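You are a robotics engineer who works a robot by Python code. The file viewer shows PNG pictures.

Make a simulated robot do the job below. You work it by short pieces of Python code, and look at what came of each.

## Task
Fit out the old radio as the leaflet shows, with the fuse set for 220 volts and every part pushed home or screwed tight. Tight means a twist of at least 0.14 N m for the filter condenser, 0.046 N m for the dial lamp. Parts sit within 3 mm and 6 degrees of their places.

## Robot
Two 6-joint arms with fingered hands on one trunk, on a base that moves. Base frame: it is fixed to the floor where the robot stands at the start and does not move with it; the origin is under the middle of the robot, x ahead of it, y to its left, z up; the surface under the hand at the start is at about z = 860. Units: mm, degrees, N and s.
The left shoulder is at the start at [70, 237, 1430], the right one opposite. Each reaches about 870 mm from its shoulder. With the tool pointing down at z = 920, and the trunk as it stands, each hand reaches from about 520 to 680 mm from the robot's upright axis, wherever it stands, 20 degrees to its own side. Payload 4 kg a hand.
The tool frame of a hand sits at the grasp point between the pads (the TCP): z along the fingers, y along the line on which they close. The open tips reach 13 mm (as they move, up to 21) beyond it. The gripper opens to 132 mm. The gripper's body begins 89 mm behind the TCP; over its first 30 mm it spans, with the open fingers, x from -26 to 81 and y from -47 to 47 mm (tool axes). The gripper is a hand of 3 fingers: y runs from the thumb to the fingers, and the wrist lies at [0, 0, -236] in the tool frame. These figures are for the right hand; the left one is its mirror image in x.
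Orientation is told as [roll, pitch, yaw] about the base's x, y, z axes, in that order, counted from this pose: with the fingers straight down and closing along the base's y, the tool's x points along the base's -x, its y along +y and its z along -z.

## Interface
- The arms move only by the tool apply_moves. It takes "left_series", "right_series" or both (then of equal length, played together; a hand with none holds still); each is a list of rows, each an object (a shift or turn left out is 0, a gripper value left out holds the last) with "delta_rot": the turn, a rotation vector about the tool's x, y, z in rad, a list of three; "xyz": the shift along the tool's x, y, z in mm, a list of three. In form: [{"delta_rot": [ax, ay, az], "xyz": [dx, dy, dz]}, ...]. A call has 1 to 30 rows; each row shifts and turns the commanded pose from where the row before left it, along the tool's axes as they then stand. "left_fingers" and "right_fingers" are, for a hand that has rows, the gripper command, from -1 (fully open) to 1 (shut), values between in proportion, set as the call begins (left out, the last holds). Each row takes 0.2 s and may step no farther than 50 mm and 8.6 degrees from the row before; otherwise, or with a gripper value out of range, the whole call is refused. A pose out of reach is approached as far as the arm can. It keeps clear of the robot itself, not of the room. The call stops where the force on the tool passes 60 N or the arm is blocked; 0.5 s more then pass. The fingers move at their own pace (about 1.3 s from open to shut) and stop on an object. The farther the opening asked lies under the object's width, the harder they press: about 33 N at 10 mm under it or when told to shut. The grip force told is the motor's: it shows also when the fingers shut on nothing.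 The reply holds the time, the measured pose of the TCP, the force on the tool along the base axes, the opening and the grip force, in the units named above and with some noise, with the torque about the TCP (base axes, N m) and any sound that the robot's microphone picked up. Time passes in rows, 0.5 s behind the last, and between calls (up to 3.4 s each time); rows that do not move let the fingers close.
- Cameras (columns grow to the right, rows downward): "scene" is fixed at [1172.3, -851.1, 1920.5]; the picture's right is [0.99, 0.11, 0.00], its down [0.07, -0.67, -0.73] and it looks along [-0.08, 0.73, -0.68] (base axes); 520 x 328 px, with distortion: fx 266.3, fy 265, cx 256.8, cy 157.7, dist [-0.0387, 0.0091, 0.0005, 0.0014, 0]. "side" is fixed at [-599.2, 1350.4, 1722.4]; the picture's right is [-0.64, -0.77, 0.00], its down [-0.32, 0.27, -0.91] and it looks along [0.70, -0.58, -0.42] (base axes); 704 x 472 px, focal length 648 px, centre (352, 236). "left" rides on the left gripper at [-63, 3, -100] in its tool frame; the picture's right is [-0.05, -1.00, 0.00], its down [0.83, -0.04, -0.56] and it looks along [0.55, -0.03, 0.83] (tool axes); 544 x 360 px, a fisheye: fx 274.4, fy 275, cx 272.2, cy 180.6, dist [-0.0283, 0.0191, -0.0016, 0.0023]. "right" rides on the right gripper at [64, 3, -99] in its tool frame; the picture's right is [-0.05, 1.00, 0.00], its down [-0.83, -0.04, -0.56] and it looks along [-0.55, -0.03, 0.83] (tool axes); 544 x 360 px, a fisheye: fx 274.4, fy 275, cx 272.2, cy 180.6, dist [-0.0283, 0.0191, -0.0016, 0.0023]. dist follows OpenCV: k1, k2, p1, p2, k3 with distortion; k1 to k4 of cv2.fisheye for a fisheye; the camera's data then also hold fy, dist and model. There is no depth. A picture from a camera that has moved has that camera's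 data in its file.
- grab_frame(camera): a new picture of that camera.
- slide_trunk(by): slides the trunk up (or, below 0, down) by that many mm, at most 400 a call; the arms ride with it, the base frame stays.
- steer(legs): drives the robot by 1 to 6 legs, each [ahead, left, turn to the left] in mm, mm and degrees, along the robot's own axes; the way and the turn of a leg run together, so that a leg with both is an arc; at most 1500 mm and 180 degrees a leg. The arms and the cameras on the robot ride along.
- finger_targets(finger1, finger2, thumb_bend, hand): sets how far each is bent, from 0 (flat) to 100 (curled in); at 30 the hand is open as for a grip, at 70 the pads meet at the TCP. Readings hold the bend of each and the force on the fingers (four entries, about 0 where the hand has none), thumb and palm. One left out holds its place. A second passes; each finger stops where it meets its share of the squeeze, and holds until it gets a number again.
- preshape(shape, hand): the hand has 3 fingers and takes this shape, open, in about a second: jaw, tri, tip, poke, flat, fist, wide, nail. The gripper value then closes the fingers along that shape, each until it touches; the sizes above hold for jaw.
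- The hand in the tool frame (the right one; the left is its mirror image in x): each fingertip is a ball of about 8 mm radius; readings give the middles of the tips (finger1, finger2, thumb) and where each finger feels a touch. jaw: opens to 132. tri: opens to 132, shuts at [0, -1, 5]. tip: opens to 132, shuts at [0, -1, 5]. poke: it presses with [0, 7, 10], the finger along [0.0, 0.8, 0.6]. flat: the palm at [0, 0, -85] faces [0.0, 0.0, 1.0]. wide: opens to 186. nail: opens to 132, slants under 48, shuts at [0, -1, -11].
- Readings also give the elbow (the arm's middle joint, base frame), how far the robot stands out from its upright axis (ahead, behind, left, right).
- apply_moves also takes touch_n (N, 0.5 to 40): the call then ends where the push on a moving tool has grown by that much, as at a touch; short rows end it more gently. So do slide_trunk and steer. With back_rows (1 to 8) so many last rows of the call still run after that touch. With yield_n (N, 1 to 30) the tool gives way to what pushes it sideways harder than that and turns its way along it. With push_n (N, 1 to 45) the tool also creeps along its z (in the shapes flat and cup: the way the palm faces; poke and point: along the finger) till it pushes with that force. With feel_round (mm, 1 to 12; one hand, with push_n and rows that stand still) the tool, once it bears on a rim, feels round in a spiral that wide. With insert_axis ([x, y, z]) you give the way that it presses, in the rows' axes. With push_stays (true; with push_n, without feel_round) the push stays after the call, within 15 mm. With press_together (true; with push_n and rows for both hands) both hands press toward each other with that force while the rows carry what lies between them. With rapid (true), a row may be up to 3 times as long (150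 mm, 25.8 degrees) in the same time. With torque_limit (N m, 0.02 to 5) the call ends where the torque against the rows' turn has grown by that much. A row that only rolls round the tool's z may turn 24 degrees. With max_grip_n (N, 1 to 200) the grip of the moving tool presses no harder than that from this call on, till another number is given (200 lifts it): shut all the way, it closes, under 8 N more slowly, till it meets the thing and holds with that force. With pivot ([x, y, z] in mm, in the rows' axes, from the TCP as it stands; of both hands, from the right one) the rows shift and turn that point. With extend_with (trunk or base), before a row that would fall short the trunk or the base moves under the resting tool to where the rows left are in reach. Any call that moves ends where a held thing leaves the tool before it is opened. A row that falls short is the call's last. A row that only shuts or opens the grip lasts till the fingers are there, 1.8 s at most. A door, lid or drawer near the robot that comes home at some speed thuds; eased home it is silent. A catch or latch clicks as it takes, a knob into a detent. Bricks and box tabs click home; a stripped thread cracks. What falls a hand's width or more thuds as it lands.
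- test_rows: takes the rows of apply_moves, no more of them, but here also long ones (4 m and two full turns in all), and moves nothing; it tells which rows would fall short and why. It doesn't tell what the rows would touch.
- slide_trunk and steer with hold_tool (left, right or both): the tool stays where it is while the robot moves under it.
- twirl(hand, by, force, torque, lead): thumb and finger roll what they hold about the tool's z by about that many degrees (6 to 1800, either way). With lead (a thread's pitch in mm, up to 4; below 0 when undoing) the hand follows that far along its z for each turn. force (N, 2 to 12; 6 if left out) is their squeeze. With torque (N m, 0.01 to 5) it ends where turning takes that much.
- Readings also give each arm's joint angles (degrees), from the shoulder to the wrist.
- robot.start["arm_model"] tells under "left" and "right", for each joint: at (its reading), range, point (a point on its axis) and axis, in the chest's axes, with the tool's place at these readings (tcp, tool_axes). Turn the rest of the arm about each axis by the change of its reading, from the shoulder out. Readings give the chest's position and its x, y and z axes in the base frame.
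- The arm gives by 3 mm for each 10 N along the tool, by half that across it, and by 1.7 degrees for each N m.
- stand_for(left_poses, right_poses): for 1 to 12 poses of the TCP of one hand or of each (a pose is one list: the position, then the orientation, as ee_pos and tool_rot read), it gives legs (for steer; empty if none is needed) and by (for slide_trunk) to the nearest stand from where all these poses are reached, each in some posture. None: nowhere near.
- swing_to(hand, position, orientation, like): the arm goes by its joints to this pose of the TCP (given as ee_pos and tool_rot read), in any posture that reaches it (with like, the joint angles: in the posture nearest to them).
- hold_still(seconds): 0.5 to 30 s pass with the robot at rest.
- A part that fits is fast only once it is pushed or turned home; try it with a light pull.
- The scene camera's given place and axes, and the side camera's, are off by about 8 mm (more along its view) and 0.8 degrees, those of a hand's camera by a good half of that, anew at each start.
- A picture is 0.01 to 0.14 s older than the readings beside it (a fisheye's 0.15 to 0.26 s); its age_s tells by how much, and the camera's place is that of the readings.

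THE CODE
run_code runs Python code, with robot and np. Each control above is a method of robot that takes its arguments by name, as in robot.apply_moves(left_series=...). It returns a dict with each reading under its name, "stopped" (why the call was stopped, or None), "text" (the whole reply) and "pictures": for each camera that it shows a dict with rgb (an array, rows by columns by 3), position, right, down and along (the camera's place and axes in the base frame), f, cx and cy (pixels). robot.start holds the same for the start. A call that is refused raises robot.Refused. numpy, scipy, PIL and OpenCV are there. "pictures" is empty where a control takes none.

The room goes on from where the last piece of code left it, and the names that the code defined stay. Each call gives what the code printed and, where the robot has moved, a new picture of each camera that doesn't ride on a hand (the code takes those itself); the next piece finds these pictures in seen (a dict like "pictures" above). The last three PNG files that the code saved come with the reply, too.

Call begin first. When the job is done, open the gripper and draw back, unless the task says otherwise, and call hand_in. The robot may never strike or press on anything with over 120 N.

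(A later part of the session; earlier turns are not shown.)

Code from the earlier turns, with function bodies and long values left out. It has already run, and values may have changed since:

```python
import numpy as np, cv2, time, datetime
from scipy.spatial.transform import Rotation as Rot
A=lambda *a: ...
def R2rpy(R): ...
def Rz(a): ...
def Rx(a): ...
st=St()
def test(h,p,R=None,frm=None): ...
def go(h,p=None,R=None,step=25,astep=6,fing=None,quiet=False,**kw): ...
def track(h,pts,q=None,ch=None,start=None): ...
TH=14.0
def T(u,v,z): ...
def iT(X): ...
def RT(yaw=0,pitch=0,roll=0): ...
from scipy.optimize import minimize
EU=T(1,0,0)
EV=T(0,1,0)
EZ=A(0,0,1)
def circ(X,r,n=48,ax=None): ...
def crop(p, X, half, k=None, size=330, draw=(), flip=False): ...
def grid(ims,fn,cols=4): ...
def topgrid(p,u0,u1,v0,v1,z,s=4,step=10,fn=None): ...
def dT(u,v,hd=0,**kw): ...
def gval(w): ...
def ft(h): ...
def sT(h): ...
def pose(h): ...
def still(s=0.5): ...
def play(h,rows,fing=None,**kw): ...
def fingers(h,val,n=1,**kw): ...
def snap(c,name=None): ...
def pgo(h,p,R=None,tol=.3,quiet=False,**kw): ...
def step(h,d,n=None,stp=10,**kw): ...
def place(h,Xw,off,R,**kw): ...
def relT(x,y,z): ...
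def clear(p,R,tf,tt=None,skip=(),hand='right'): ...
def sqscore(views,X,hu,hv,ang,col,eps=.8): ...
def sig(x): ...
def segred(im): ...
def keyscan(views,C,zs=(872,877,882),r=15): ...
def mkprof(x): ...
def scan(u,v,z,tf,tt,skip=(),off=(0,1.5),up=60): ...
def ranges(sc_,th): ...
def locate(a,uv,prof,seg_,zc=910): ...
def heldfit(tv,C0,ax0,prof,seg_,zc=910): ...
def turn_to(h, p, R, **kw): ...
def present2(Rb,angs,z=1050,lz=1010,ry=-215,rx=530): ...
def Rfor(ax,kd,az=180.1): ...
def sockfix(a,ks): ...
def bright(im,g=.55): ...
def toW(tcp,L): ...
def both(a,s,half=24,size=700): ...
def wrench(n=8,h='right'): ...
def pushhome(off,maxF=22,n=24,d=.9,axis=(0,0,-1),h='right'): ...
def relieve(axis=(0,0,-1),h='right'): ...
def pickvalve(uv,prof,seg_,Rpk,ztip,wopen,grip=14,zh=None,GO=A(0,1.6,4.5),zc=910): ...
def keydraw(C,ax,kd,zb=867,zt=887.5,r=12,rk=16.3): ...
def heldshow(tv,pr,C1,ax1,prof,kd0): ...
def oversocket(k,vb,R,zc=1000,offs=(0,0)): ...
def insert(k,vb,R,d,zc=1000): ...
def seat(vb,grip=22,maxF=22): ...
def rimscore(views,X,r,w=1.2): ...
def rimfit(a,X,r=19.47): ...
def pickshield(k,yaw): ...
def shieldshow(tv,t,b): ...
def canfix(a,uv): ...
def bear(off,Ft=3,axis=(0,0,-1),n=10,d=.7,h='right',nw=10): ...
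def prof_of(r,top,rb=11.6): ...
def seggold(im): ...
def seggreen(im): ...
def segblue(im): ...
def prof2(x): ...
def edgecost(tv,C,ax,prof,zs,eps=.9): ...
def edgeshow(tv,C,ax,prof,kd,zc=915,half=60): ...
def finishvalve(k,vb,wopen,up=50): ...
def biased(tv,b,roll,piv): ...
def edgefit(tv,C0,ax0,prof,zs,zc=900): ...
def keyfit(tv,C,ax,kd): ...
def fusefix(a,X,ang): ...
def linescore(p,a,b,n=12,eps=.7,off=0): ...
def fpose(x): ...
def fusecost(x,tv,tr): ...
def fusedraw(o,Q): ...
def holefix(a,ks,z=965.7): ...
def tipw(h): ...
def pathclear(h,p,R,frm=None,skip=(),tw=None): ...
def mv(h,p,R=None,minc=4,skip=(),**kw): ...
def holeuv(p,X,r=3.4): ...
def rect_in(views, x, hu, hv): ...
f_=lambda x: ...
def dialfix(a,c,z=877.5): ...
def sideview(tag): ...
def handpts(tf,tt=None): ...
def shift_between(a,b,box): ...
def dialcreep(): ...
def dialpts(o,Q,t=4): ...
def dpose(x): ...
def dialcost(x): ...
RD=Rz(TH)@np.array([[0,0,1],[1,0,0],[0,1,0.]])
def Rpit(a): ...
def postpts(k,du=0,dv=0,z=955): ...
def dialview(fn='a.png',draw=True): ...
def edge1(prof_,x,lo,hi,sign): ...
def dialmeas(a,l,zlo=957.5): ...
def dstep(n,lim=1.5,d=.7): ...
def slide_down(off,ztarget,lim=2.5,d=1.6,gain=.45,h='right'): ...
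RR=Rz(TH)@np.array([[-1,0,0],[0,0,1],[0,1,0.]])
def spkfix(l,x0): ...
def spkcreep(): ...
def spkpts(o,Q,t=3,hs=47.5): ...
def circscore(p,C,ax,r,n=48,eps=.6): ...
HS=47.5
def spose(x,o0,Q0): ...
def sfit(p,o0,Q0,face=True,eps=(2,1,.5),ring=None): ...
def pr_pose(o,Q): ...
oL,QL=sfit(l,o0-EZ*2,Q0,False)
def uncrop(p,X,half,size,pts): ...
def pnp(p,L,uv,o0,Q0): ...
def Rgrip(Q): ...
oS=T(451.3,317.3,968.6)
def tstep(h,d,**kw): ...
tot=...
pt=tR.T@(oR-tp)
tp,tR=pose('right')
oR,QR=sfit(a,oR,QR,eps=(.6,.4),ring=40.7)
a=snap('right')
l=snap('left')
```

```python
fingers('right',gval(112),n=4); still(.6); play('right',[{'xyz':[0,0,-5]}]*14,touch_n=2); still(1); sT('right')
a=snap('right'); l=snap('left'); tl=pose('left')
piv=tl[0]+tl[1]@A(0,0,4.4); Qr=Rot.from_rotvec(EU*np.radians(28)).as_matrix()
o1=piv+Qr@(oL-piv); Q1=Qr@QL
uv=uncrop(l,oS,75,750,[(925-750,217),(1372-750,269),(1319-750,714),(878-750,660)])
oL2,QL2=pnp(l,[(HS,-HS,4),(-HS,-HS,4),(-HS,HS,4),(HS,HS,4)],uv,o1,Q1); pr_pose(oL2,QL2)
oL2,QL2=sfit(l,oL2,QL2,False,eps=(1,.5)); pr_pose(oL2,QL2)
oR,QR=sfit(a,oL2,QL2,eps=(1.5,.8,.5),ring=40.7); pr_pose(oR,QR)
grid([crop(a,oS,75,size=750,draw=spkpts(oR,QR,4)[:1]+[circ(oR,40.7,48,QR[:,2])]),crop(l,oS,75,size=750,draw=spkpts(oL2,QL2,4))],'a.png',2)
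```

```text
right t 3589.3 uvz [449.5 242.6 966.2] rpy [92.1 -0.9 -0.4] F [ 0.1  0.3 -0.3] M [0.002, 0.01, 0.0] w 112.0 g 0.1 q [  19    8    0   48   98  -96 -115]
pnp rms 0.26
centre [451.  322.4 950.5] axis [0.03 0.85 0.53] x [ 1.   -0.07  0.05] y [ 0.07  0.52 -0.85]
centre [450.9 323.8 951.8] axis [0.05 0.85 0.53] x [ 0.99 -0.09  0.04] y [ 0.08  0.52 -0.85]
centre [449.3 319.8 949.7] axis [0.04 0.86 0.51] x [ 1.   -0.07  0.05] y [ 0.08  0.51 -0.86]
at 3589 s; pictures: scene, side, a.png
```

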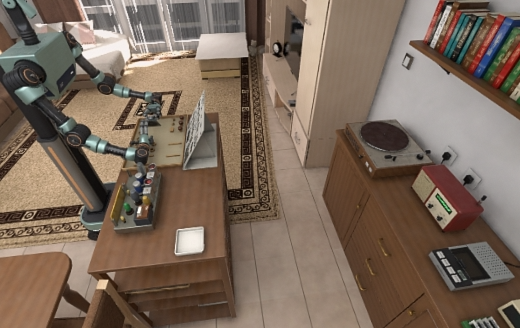

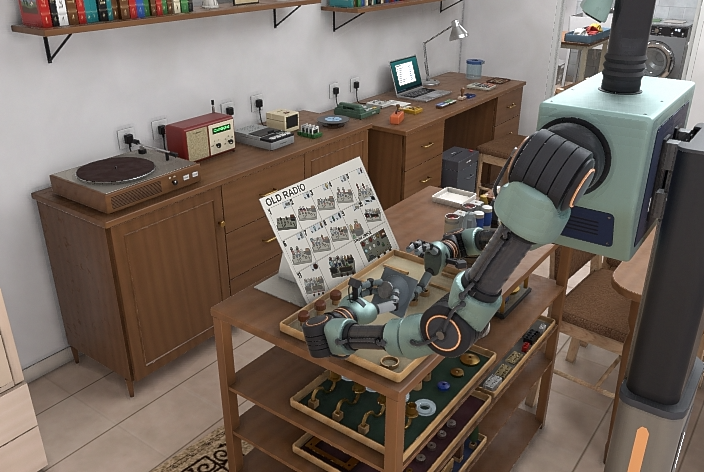

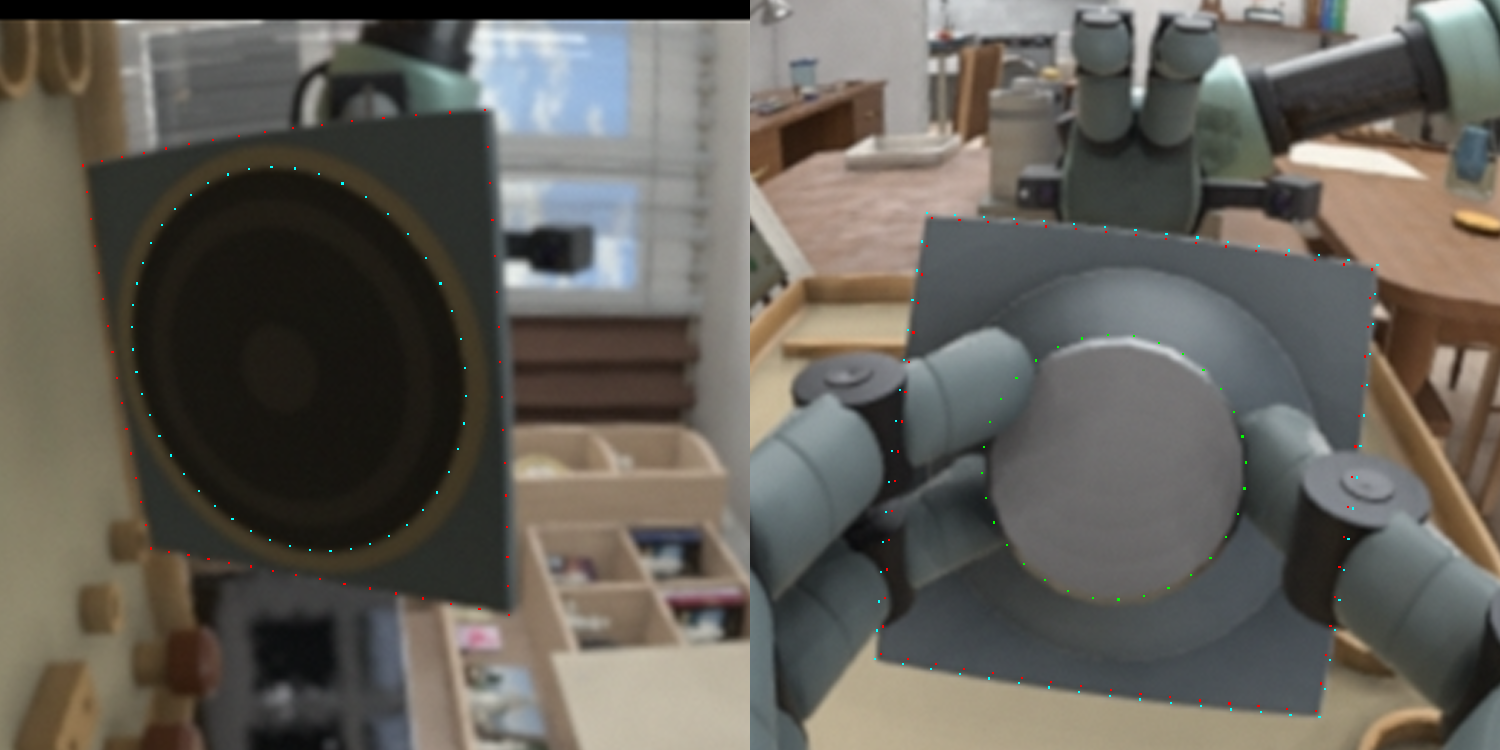

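```python
Qm=Rot.from_matrix([QR,QL2]).mean().as_matrix(); so2=tl[1].T@((oL2*2+oR)/3-tl[0]); sQ2=tl[1].T@Qm
RL=Rz(TH)@sQ2.T; print(R2rpy(Rz(-TH)@RL),so2)
Xd=T(460,415,866)
print(track('left',[(Xd+EZ*45-RL@so2,RL),(Xd-RL@so2,RL)]),test('left',Xd-RL@so2,RL)['text'][:200])
place('left',Xd+EZ*45,so2,RL,step=8,astep=3); ft('left')
place('left',Xd+EZ*10,so2,RL,step=6,quiet=True)
for i in range(24):
    step('left',(0,0,-.9)); still(.5); F=iT(st.r['left_mean force'])
    if F[2]>.3: break
tp,tR=pose('left'); print(i,F,iT(tp+tR@so2))
if F[2]>.3:
    fingers('left',1,n=3,max_grip_n=6); still(1); fingers('left',gval(58),n=4); still(1); ft('left')
    step('left',(0,10,30),stp=5,touch_n=2.5); still()
l=snap('left'); topgrid(l,395,525,350,480,869,s=5,step=10,fn='a.png');
```

```text
[  2.98 -31.17 -87.3 ] [21.14 -1.58 34.99]
(array([ 11.,  -6.,   0.,  87.,  25., -93.,   7.]), np.float64(15.0), np.float64(0.2)) every row is in reach
left fingertips at the last pose, as now bent (base frame): [[369.0, 508.0, 910.0], [365.0, 528.0, 898.0], [322.0, 503.0, 903.0]]
left t 3594.9 uvz [459.8 415.  951.9] rpy [  3.  -31.2 -87.3] F [-0.7 -0.3 -3.4] M [-0.01, 0.002, 0.01] w 32.0 g 20.4 q [  11   -4    0   95   28 -100   10]
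 w 32.0 g 20.4 tips [[-12.2, 19.9, 3.3], [12.0, 23.6, 5.0], [0.4, -25.2, 4.4]] ff [10.4, 9.6, 0.0, 0.0, 18.3, 0.0] {'left_touch': [[-9.0, 16.0, 3.7], [10.5, 18.7, 5.3], [1.7, -19.2, 3.4]]}
12 [-0.15 -0.94  0.62] [460.   414.56 864.73]
 w 56.9 g 0.1 tips [[-12.0, 36.2, 5.6], [12.5, 36.6, 5.6], [-0.2, -38.6, 4.2]] ff [0.0, 0.0, 0.0, 0.0, 0.0, 0.0] {}
at 3619 s; pictures: scene, side, a.png
```

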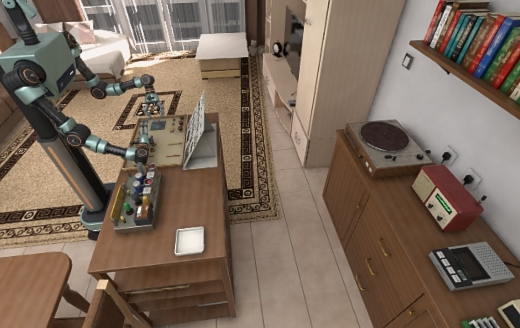

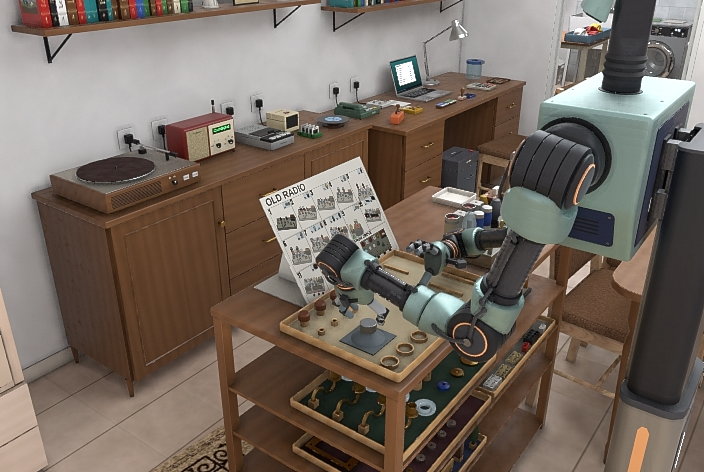

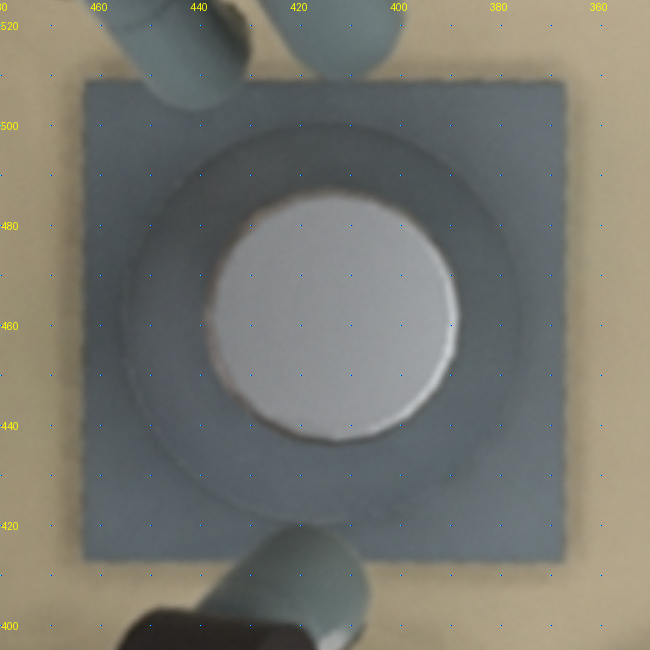

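```python
HS=47.9
mv('left',T(462,440,975),RT(-90,-40))
mv('right',relT(490,-150,1040),RR,astep=5); p15=(relT(510,-200,1120),Rz(55)@Rot.from_rotvec(-EV*np.radians(-15)).as_matrix()@RD); mv('right',*p15,astep=5)
p,R_=pose('right'); print([clear(p+T(0,dv,0),R_,64,66) for dv in(0,-60,-130)], iT(p-R_[:,2]*236), iT(st.r['right_elbow']))
dT(-30,195)
RL=RT(-90); mv('left',T(460,415,960),RL); fingers('left',gval(54),n=3); mv('left',T(460,415,935),RL)
def spkfix(l,x0):
    f_=lambda x:-sqscore([l],T(x[0],x[1],870),HS,HS,x[2],A(-1,-.3,.8))
    x0=A(x0); return minimize(f_,x0,method='Nelder-Mead',options=dict(initial_simplex=x0+np.vstack([np.zeros(3),np.eye(3)]),xatol=.02)).x
l=snap('left'); xs=spkfix(l,(460.7,414.8,0)); print(xs)
RL=RT(-90+xs[2]); Pg=T(xs[0],xs[1],904.5)-RL@A(0,.5,0)
pgo('left',Pg+A(0,0,22),RL,quiet=True)
r=go('left',Pg,RL,step=3,touch_n=2.5,quiet=True); still(); sT('left')
if not r['stopped']:
    tcpL=pose('left')
    fingers('left',1,n=3,max_grip_n=26); still(2); ft('left'); sT('left')
    step('left',(0,0,6),stp=1.5); step('left',(0,0,50),stp=6); still(); ft('left')
    so=tcpL[1].T@(T(xs[0],xs[1],866)-tcpL[0]); sQ=tcpL[1].T@Rz(TH+xs[2])
    for sg in(1,-1):
        RLv=Rz(TH)@np.array([[sg,0,0],[0,0,-1],[0,sg,0.]]); print(sg,np.linalg.det(RLv),track('left',[(T(465,380,985),RT(-90,-45)),(relT(480,90,985),RT(-90,-90)),(relT(480,35,972),RLv)]))
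```

```text
[(144.6, 'glassN'), (110.1, 'glassN'), (65.2, 'glassN')] [ 352.56  -64.15 1181.08] [  40.17 -120.39 1150.3 ]
base [-81.  182.6  14.2]
base uv [-34.42 196.77]
[460.42 413.68  -0.23]
left t 3639.8 uvz [459.8 413.5 904.4] rpy [  0.    0.  -90.2] F [0.  0.6 0.3] M [-0.012, -0.007, -0.01] w 54.0 g 0.1 q [  14   -1    0   89    0 -103    0]
 w 32.2 g 18.2 tips [[-12.0, 21.5, 5.4], [12.1, 23.0, 5.4], [0.6, -24.3, 3.8]] ff [7.8, 8.7, 0.0, 0.1, 16.7, 0.1] {'left_touch': [[-8.4, 16.2, 4.9], [8.4, 18.7, 5.2], [1.6, -18.6, 4.4]]}
left t 3643.5 uvz [459.8 413.5 904.4] rpy [  0.    0.  -90.2] F [-0.5  0.3  0.2] M [0.012, 0.007, 0.01] w 32.2 g 18.2 q [  14   -1    0   89    0 -103    0]
 w 31.2 g 26.3 tips [[-12.0, 21.5, 5.4], [12.1, 23.0, 5.4], [0.6, -24.3, 3.8]] ff [11.5, 11.9, 0.0, 0.0, 22.4, 0.0] {'left_touch': [[-9.4, 15.3, 5.1], [8.9, 18.9, 5.4], [1.2, -18.9, 4.2]]}
1 1.0 (array([  18.,    4.,    0.,   53.,   94.,  -93., -109.]), np.float64(3.3), np.float64(0.2))
-1 1.0 (array([ 18.,   4.,   0.,  52.,  94., -93.,  70.]), np.float64(3.3), np.float64(0.2))
at 3648 s; pictures: scene, side
```

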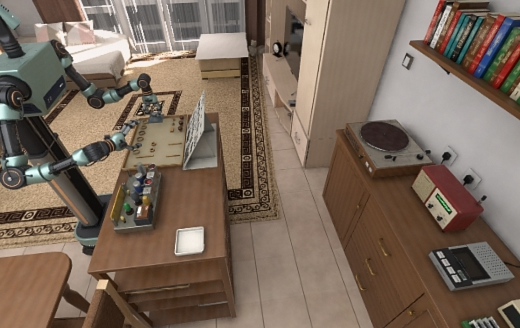

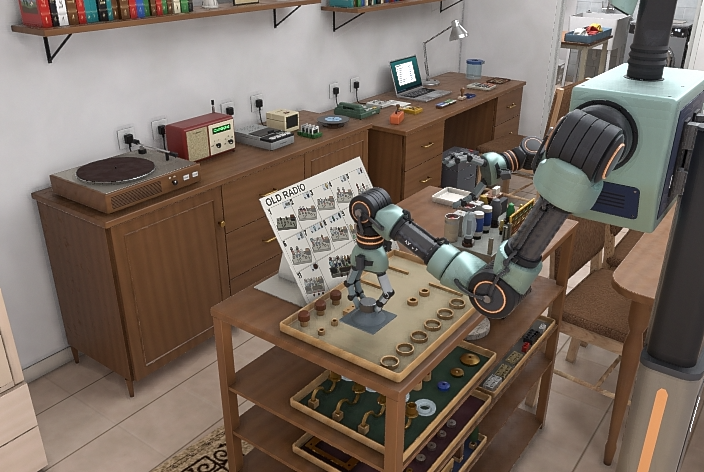

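```python
RLv=Rz(TH)@np.array([[-1,0,0],[0,0,-1],[0,-1,0.]]); Rmid=Rot.from_rotvec(EU*np.radians(-45)).as_matrix()@RT(0)
print(np.abs(Rot.from_rotvec(EU*np.radians(-90)).as_matrix()@RT(0)-RLv).max(),track('left',[(T(460,415,960),RT(0)),(T(460,360,985),Rmid),(T(455,290,985),RLv)]))
pgo('left',T(460,415,960),RT(0),astep=6,quiet=True)
pgo('left',T(460,360,985),Rmid,step=10,astep=4,quiet=True); pgo('left',T(455,290,985),RLv,step=10,astep=4,quiet=True)
dT(-30,320)
pgo('left',relT(480,35,965),RLv,step=10); still(1); ft('left')
mv('right',relT(500,-200,1060),p15[1],astep=5); mv('right',relT(480,-90,965),RR,astep=5); sT('right')
a=snap('right'); l=snap('left'); tl=pose('left')
o0=tl[0]+tl[1]@so; Q0=Rz(TH)@np.array([[1,0,0],[0,0,1],[0,-1,0.]]); pr_pose(o0,Q0)
oL,QL=sfit(l,o0,Q0,False,eps=(1.5,.8,.5)); pr_pose(oL,QL)
oR,QR=sfit(a,oL,QL,eps=(1.2,.8,.5),ring=41.0); pr_pose(oR,QR)
grid([crop(a,o0,70,size=750,draw=spkpts(oR,QR,4,HS)[:1]+[circ(oR,41,48,QR[:,2])]),crop(l,o0,70,size=750,draw=spkpts(oL,QL,4,HS))],'a.png',2)
```

```text
2.2204460492503128e-16 (array([ 20.,  10.,   0.,  50.,  98., -97.,  71.]), np.float64(2.6), np.float64(0.1))
base [-108.7  304.2   13.5]
base uv [-31.88 321.46]
left t 3666.6 uvz [449.3 352.6 965.3] rpy [-90.   0.   0.] F [-0.6  0.4 -3.3] M [0.078, -0.019, 0.0] w 31.3 g 26.4 q [ 16   4   0  54  93 -92  70]
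 w 31.3 g 25.7 tips [[-12.3, 20.2, 5.0], [12.1, 23.0, 5.4], [0.2, -23.8, 3.2]] ff [13.5, 14.0, 0.1, 0.1, 22.6, 0.1] {'left_touch': [[-8.9, 16.6, 5.0], [8.8, 19.1, 5.7], [0.5, -18.6, 3.6]]}
right t 3675.7 uvz [447.2 227.2 965.3] rpy [90.  0.  0.] F [ 0.2 -0.8  0.6] M [-0.024, 0.027, 0.01] w 112.6 g 0.2 q [  18    9    0   50   97  -96 -112]
centre [449.2 314.5 965.4] axis [0. 1. 0.] x [1. 0. 0.] y [ 0.  0. -1.]
centre [447.8 314.4 964.6] axis [-0.02  1.    0.  ] x [1.   0.02 0.02] y [ 0.02  0.   -1.  ]
centre [446.9 314.1 965.5] axis [-0.02  1.    0.  ] x [1.   0.02 0.03] y [ 0.03  0.   -1.  ]
at 3676 s; pictures: scene, side, a.png
```

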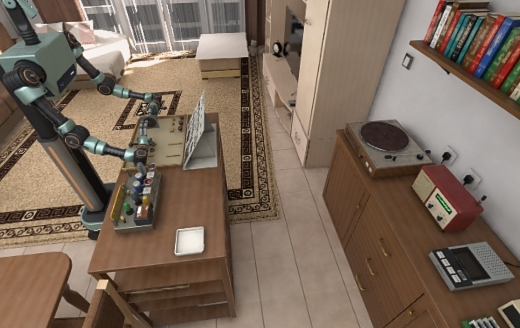

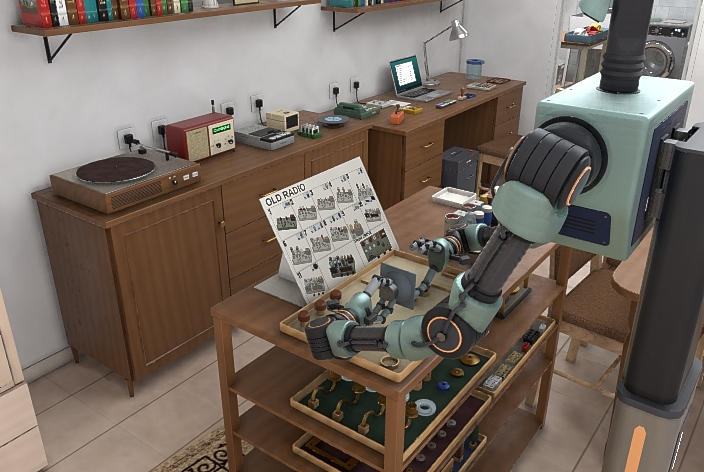

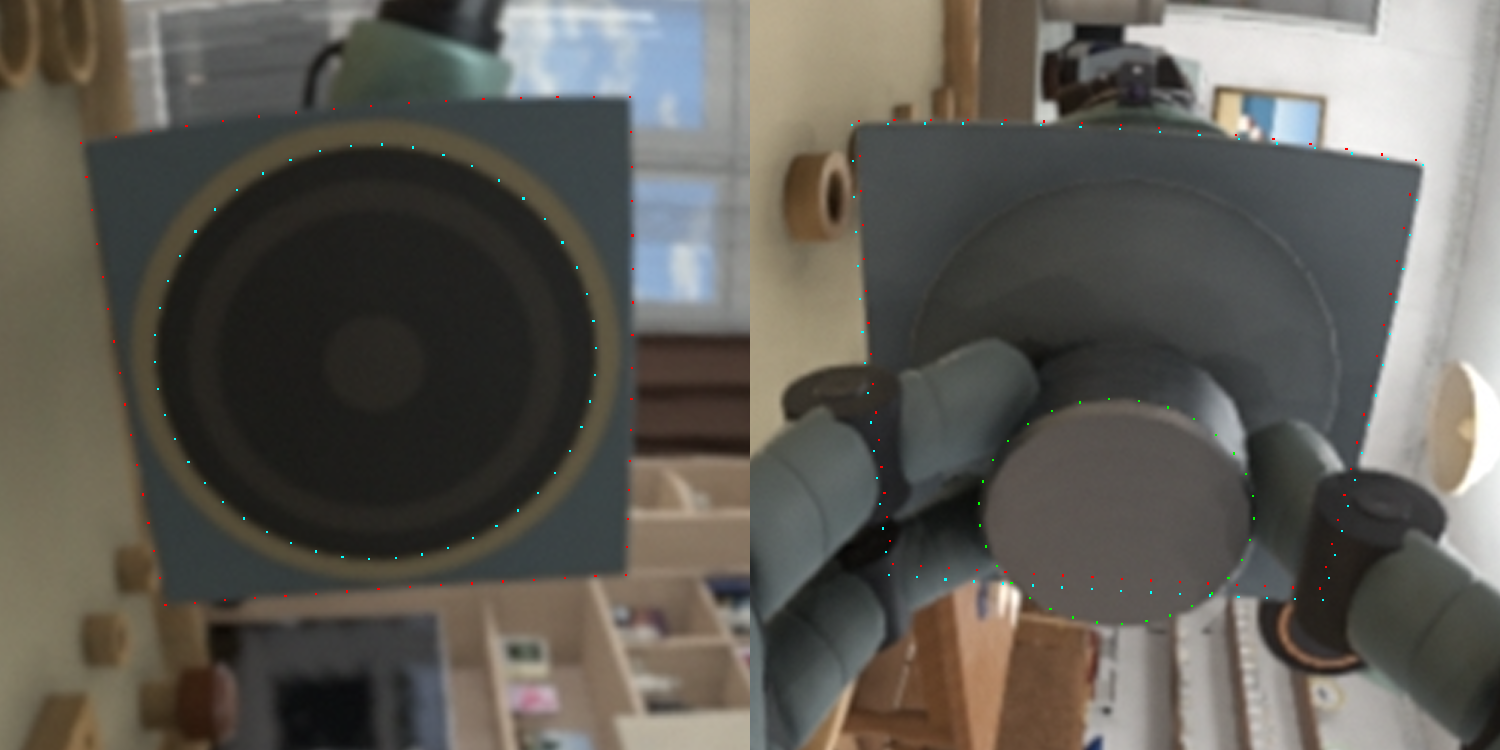

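```python
QS=Rot.from_matrix([QR,QL]).mean().as_matrix(); RG=Rgrip(QS); fingers('right',gval(108),n=3)
mv('right',oR+QS[:,2]*(-1.8-14)+RG[:,1]*.4,RG,step=12)
def rfit():
    global oR,QR
    still(.5); a=snap('right'); tp,tR=pose('right'); oR,QR=sfit(a,oR,QR,eps=(1,.6,.4),ring=41.0); pt=tR.T@(oR-tp); Qt=tR.T@QR
    print('in tool',pt.round(2),'tilt',np.degrees(Rot.from_matrix(Qt@np.diag([-1,-1,1])).as_rotvec()).round(1)); return pt,Qt,a
pt,Qt,a=rfit(); tgt=A(0,-.4,1.8)
play('right',[{'xyz':list((pt-tgt)/7)}]*7,touch_n=2); pt,Qt,a=rfit()
if np.abs(pt-tgt).max()>.45: tstep('right',pt-tgt); pt,Qt,a=rfit()
for w in(100,97,94):
    fingers('right',gval(w),n=3,max_grip_n=8); still(1); print(w,st.r['right_width'],st.r['right_gripper_force'],st.r['right_finger forces'],st.r.get('right_touch'),iT(st.r['right_mean force']))
pt,Qt,a=rfit(); l=snap('left')
grid([crop(a,o0,75,size=750),crop(l,o0,75,size=750)],'a.png',2)
```

```text
in tool [ 0.12  0.44 14.86] tilt [ 0.2 -0.3 -0.4]
in tool [-0.03 -0.91  1.86] tilt [ 0.3 -0.5 -0.3]
in tool [-0.03  0.25  1.63] tilt [ 0.  -0.4 -0.4]
100 99.1 0.0 [0.0, 0.0, 0.0, 0.0, 0.0, 0.0] None [ 0.28  0.03 -0.04]
97 97.7 0.0 [0.0, 0.0, 0.0, 0.1, 0.1, 0.1] None [-0.15  0.39 -0.14]
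94 93.3 0.6 [0.9, 0.5, 0.1, 0.0, 1.0, 0.1] [[11.1, 48.0, 4.7], [-12.4, 47.8, 5.1], [0.5, -48.0, 4.4]] [ 0.4  -0.03  0.62]
in tool [-0.23  0.07  1.43] tilt [-0.5 -0.2 -0.5]
at 3691 s; pictures: scene, side, a.png
```

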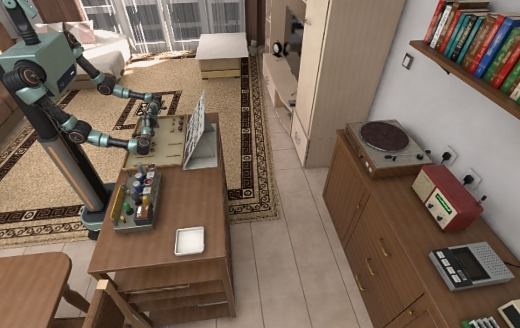

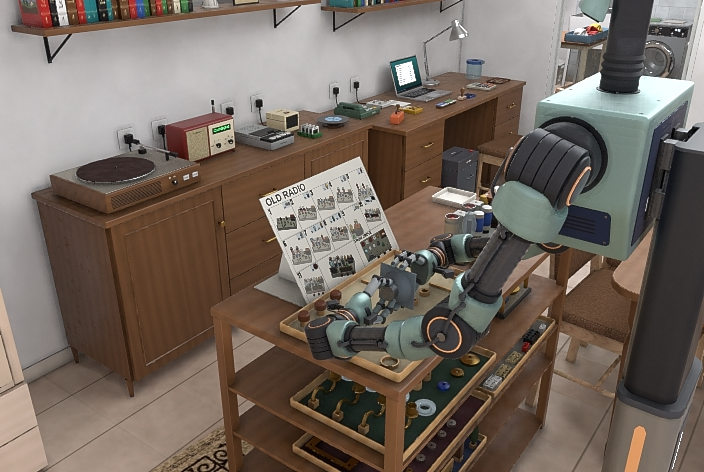

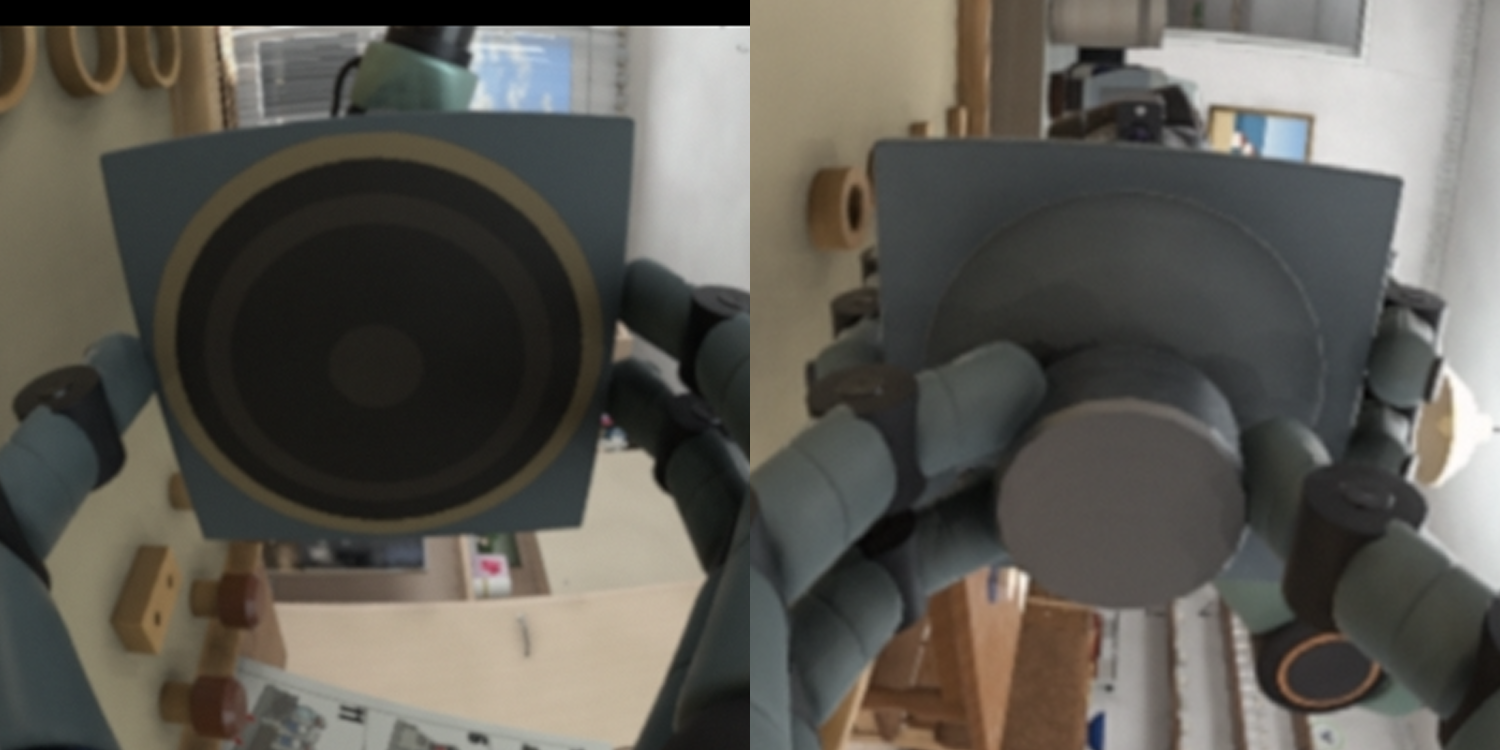

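```python
good_=True
for g,w in((4,88),(8,84),(12,82),(16,80)):
    fingers('right',gval(w),n=3,max_grip_n=g); still(1.5); print(g,st.r['right_width'],st.r['right_gripper_force'],st.r['right_finger forces'],st.r.get('right_touch'),st.r['right_fingertips'],iT(st.r['right_mean force']))
    pt,Qt,a=rfit()
    if abs(pt[2]-1.5)>1.3 or abs(Qt[1,2])>.035 or st.r['right_width']<86: good_=False; break
print(good_)
```

```text
4 91.9 3.8 [2.4, 1.9, 0.1, 0.1, 3.4, 0.1] [[10.3, 48.4, 4.5], [-12.0, 47.7, 4.4], [0.4, -48.1, 4.0]] [[12.3, 54.1, 5.7], [-11.7, 54.6, 4.5], [0.0, -56.6, 4.2]] [-0.19 -0.08  0.66]
in tool [-0.19 -0.36  1.53] tilt [-1.1 -0.2 -0.4]
8 91.8 8.4 [4.2, 3.8, 0.0, 0.1, 7.3, 0.1] [[11.1, 48.4, 5.4], [-12.5, 48.3, 5.0], [0.0, -48.2, 3.8]] [[12.3, 54.1, 5.7], [-11.7, 54.6, 4.5], [0.2, -54.4, 3.3]] [0.15 0.11 0.59]
in tool [-0.24 -0.14  1.47] tilt [-0.9 -0.1 -0.4]
12 90.0 12.0 [6.1, 6.1, 0.0, 0.1, 11.5, 0.1] [[10.6, 48.6, 4.1], [-12.5, 47.5, 5.0], [0.2, -48.0, 3.3]] [[12.5, 52.8, 5.0], [-12.1, 53.2, 5.0], [0.2, -54.4, 3.3]] [-0.16  0.4   0.91]
in tool [-0.21 -0.13  1.29] tilt [-0.6 -0.2 -0.4]
16 89.7 15.9 [7.5, 7.8, 0.1, 0.0, 14.7, 0.1] [[11.5, 47.9, 3.7], [-12.6, 48.3, 3.5], [0.3, -48.0, 2.9]] [[12.5, 52.8, 5.0], [-12.1, 53.2, 5.0], [-0.7, -53.7, 4.1]] [0.1  0.77 0.76]
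in tool [-0.22 -0.2   1.26] tilt [-0.9 -0.1 -0.4]
True
at 3702 s; pictures: scene, side
```

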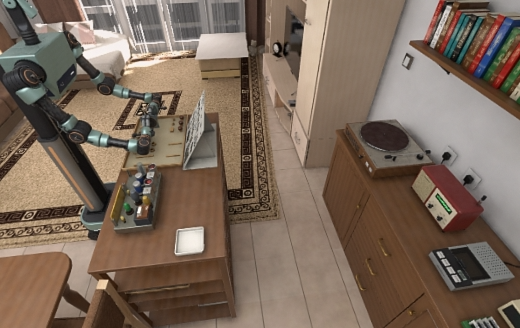

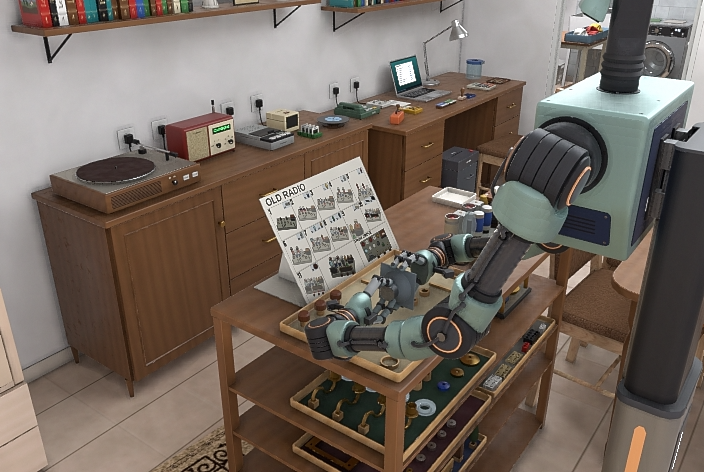

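```python
for g in(12,4):
    fingers('left',1,n=3,max_grip_n=g); still(1.2); rfit()
fingers('left',gval(44),n=3); still(2); print(st.r['left_finger forces'],iT(st.r['left_mean force']),iT(st.r['right_mean force'])); pt,Qt,a=rfit(); still(3); pt2,Qt,a=rfit(); ft('right')
if np.abs(pt2-pt).max()<.4 and st.r['right_width']>86:
    fingers('left',gval(58),n=3); play('left',[{'xyz':[0,0,-4]}]*10,touch_n=2); fingers('left',gval(80),n=1); play('left',[{'xyz':[0,0,-15]}]*3); still(1); pt,Qt,a=rfit()
l=snap('left'); grid([crop(a,o0,75,size=750),crop(l,o0,75,size=750)],'a.png',2)
```

```text
in tool [-0.14 -0.25  0.99] tilt [-1.3 -0.8 -0.3]
in tool [-0.23 -0.31 -0.22] tilt [-2.6  0.  -0.4]
[0.1, 0.0, 0.0, 0.0, 1.4, 0.1] [0.12 0.15 1.64] [ 0.12 -0.14  0.17]
in tool [-0.47  0.12 -2.52] tilt [-5.7  4.6  0.5]
in tool [-0.5   0.89 -3.19] tilt [-5.   4.9  0.6]
 w 80.1 g 3.7 tips [[11.4, 46.1, 5.9], [-11.9, 47.4, 4.8], [0.5, -53.5, 3.6]] ff [1.7, 1.8, 0.0, 0.0, 7.9, 0.0] {'left_touch': [None, None, [0.5, -23.7, 5.9]], 'right_touch': [[11.2, 47.7, -12.9], [-11.8, 47.6, -10.7], [-0.2, -46.8, 1.1]]}
at 3716 s; pictures: scene, side, a.png
```

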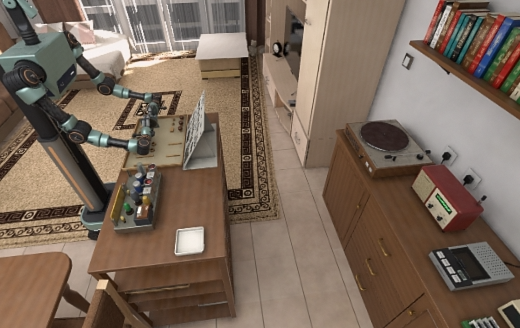

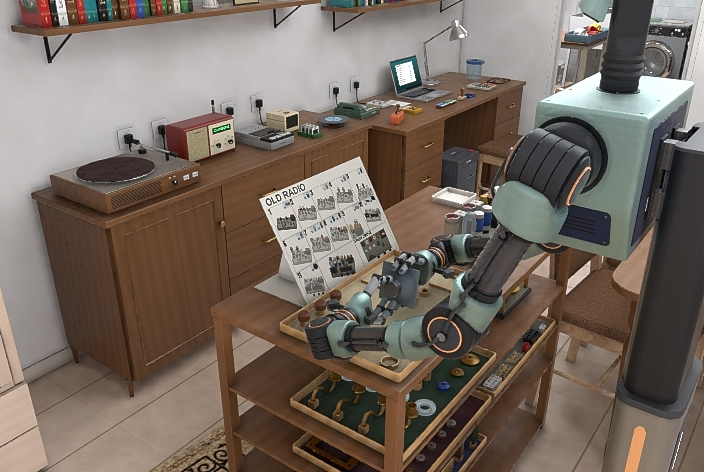

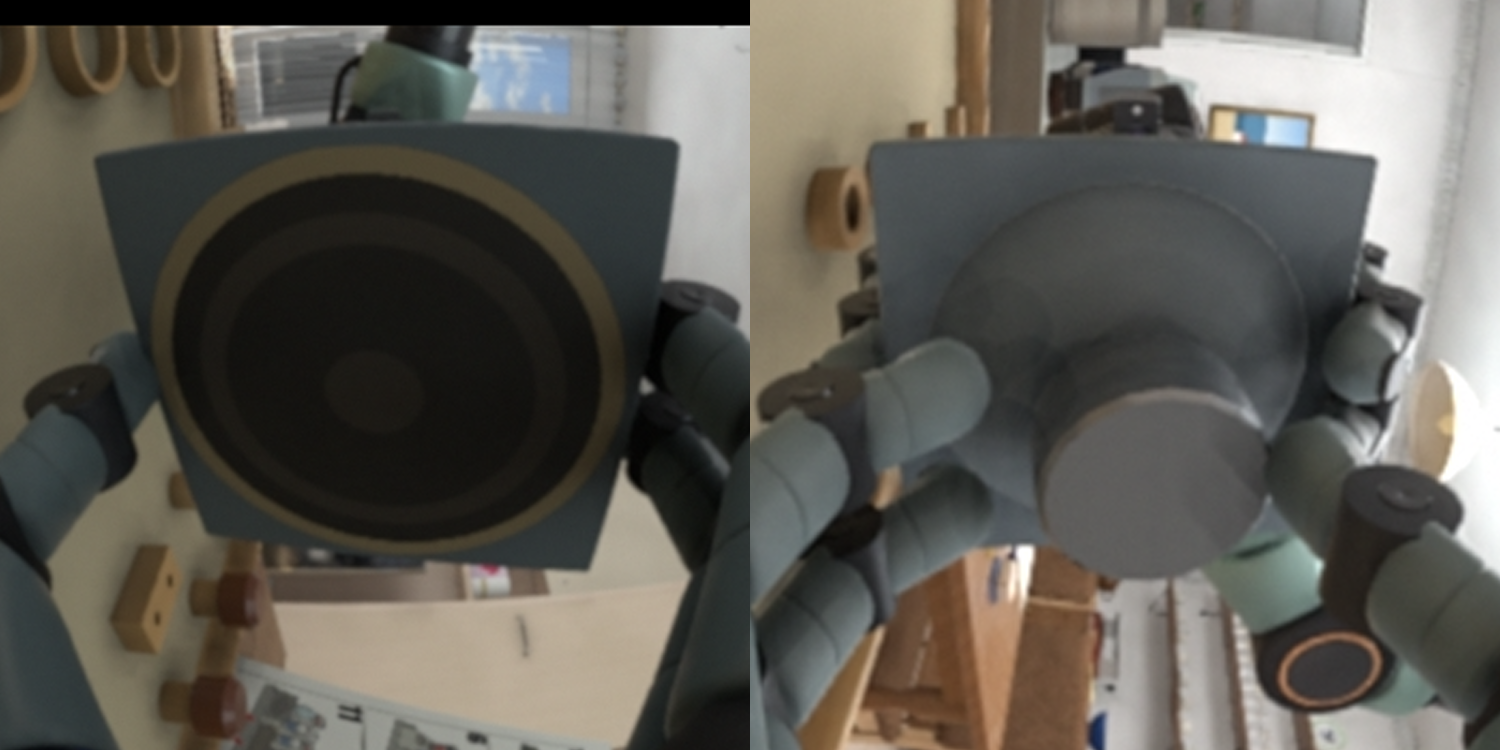

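```python
tstep('left',(0,-1.5,3)); still(.5); print(st.r['left_finger forces'],st.r['right_finger forces'])
fingers('left',1,n=4,max_grip_n=8); still(2); ft('left'); ft('right')
fingers('left',1,n=3,max_grip_n=18); still(1.5); ft('left')
if min(st.r['left_finger forces'][:2])>3:
    fingers('right',gval(90),n=3); still(1); fingers('right',gval(112),n=3); still(1); ft('left'); ft('right')
    fingers('left',1,n=3,max_grip_n=24); play('right',[{'xyz':[0,0,-4]}]*6,touch_n=2); still(1)
a=snap('right'); l=snap('left')
grid([crop(a,o0,75,size=750),crop(l,o0,75,size=750)],'a.png',2)
```

```text
STOPPED: stopped in row 1 (right hand): the held thing left the tool; the commanded pose is now the measured one
  !! stopped in row 1 (right hand): the held thing left the tool; the commanded pose is now the measured one
[0.0, 0.0, 0.0, 0.1, 2.4, 0.1] [0.6, 0.7, 0.0, 0.1, 6.0, 0.0]
 w 31.0 g 8.0 tips [[-11.5, 11.8, 5.0], [12.2, 16.5, 4.8], [0.0, -33.3, 3.8]] ff [3.3, 3.5, 0.1, 0.0, 7.3, 0.0] {'left_touch': [[-7.2, 9.3, 7.9], [9.9, 11.0, 6.1], [1.3, -26.5, 5.4]], 'right_touch': [[11.1, 51.0, -17.2], [-11.5, 50.3, -14.5], [-0.1, -42.8, 0.2]]}
 w 79.6 g 0.0 tips [[11.5, 48.1, 5.5], [-11.9, 48.2, 5.7], [0.8, -50.0, 4.4]] ff [2.9, 2.9, 0.1, 0.0, 9.3, 0.0] {'left_touch': [[-7.2, 9.3, 7.9], [9.9, 11.0, 6.1], [1.3, -26.5, 5.4]], 'right_touch': [[11.1, 51.0, -17.2], [-11.5, 50.3, -14.5], [-0.1, -42.8, 0.2]]}
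 w 30.7 g 17.7 tips [[-11.5, 11.8, 5.0], [11.8, 16.7, 4.6], [-0.1, -31.8, 4.0]] ff [7.3, 7.3, 0.1, 0.1, 15.5, 0.0] {'left_touch': [[-6.9, 10.0, 10.5], [10.4, 10.5, 5.9], [1.3, -26.0, 5.7]], 'right_touch': [[10.8, 50.4, -17.1], [-12.8, 51.0, -15.1], [-0.3, -42.7, 1.4]]}
 w 29.7 g 17.8 tips [[-11.5, 11.8, 5.0], [12.2, 17.2, 5.6], [-0.1, -31.8, 4.0]] ff [8.1, 9.6, 0.0, 0.0, 14.5, 0.0] {'left_touch': [[-6.6, 9.9, 11.0], [11.2, 11.5, 6.1], [0.8, -25.7, 5.7]]}
 w 109.6 g 0.1 tips [[11.8, 62.8, 4.6], [-12.3, 63.2, 4.1], [-0.2, -65.0, 4.3]] ff [0.1, 0.0, 0.1, 0.1, 0.1, 0.1] {'left_touch': [[-6.6, 9.9, 11.0], [11.2, 11.5, 6.1], [0.8, -25.7, 5.7]]}
at 3732 s; pictures: scene, side, a.png
```

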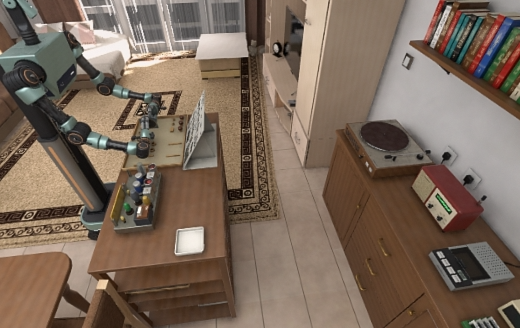

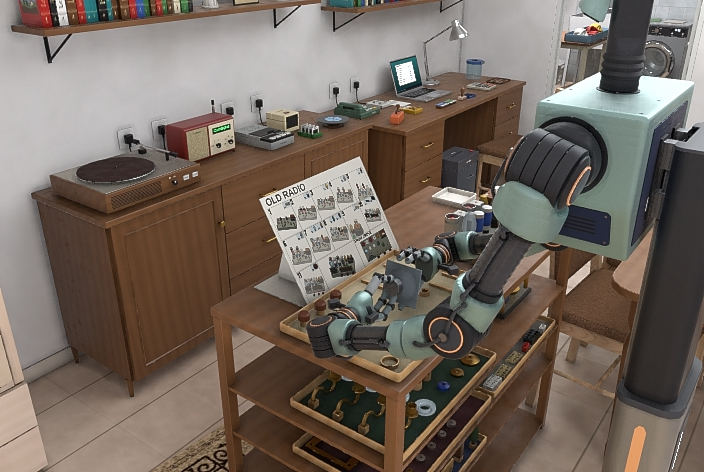

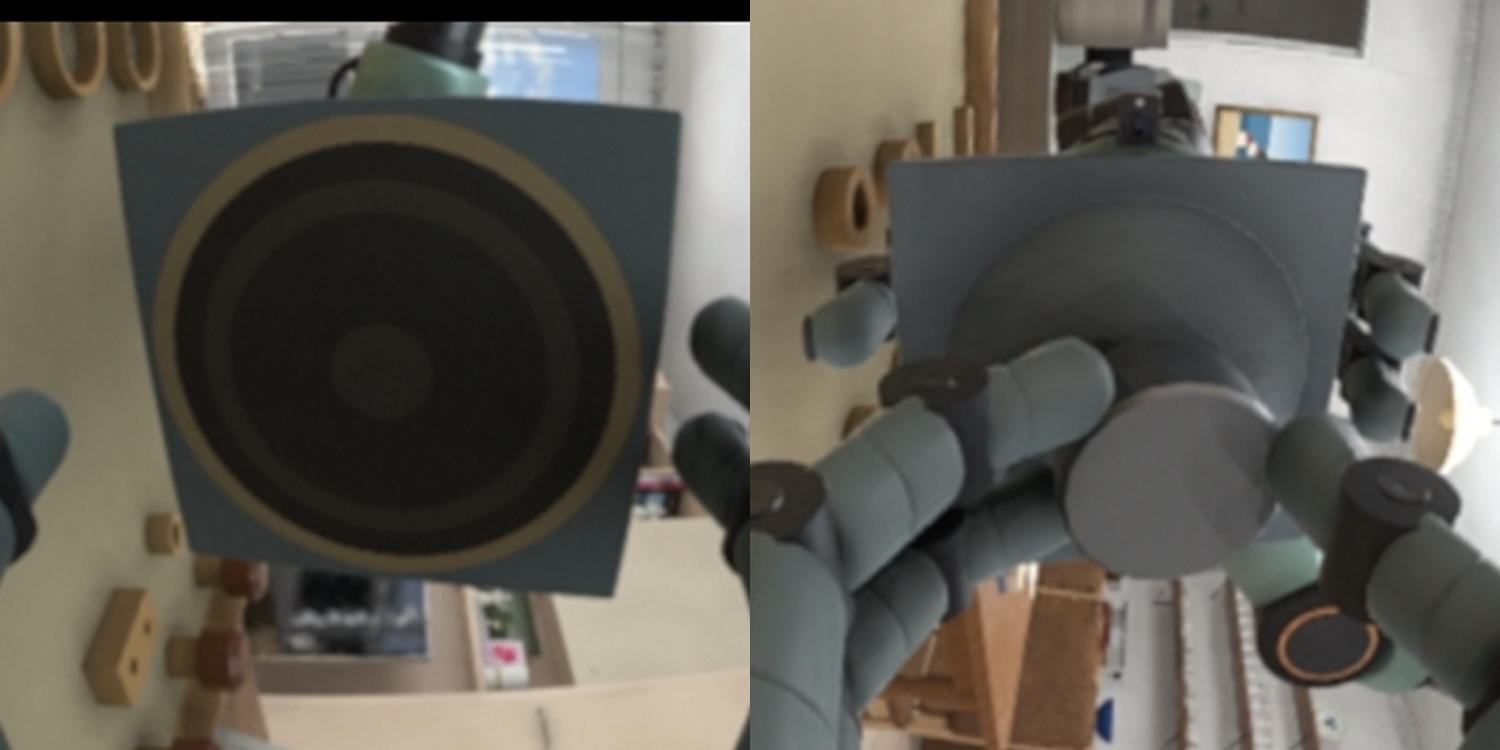

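```python
uv=uncrop(a,o0,75,750,[(114,126),(680,114),(613,596),(191,553)])
oR,QR=pnp(a,[(-HS,HS,0),(-HS,-HS,0),(HS,-HS,0),(HS,HS,0)],uv,oR,QR); pr_pose(oR,QR)
pt,Qt,a=rfit(); pr_pose(oR,QR); ft('left')
RG=Rgrip(QR)@Rx(5); tgt=A(0,3.5,-11); Pg=oR-RG@tgt
print('tilt wanted',np.degrees(Rot.from_matrix(RG.T@QR@np.diag([-1,-1,1])).as_rotvec()).round(1),R2rpy(Rz(-TH)@RG),track('right',[(Pg,RG)]),clear(Pg,RG,64,66))
fingers('right',gval(118),n=3)
pgo('right',Pg-RG[:,2]*28,RG,step=5,astep=2,quiet=True); pt,Qt,a=rfit()
grid([crop(a,oR,75,size=750,draw=spkpts(oR,QR,4,HS)[:1]+[circ(oR,41,48,QR[:,2])])],'a.png',1)
```

```text
pnp rms 0.04
centre [442.7 301.8 967.4] axis [0.   0.98 0.2 ] x [ 1.   -0.01  0.  ] y [ 0.01  0.2  -0.98]
in tool [ 3.66  2.25 12.92] tilt [-11.9  -1.1   0.9]
centre [442.5 300.9 967.1] axis [0.   0.98 0.21] x [ 1.   -0.    0.01] y [ 0.01  0.21 -0.98]
 w 29.7 g 23.9 tips [[-11.9, 10.6, 5.2], [11.8, 15.4, 4.1], [-0.4, -31.2, 3.2]] ff [11.1, 13.9, 0.1, 0.1, 18.9, 0.0] {'left_touch': [[-6.8, 9.1, 10.7], [11.0, 11.6, 6.4], [1.5, -26.4, 6.1]]}
tilt wanted [-5.  0.  0.] [96.95 -0.29 -0.09] (array([  21.,    1.,    0.,   39.,   97.,  -95., -119.]), np.float64(20.2), np.float64(0.1)) (25.4, 'tray')
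in tool [-0.78  2.98 17.7 ] tilt [-5.  -0.   0.1]
at 3736 s; pictures: scene, side, a.png
```

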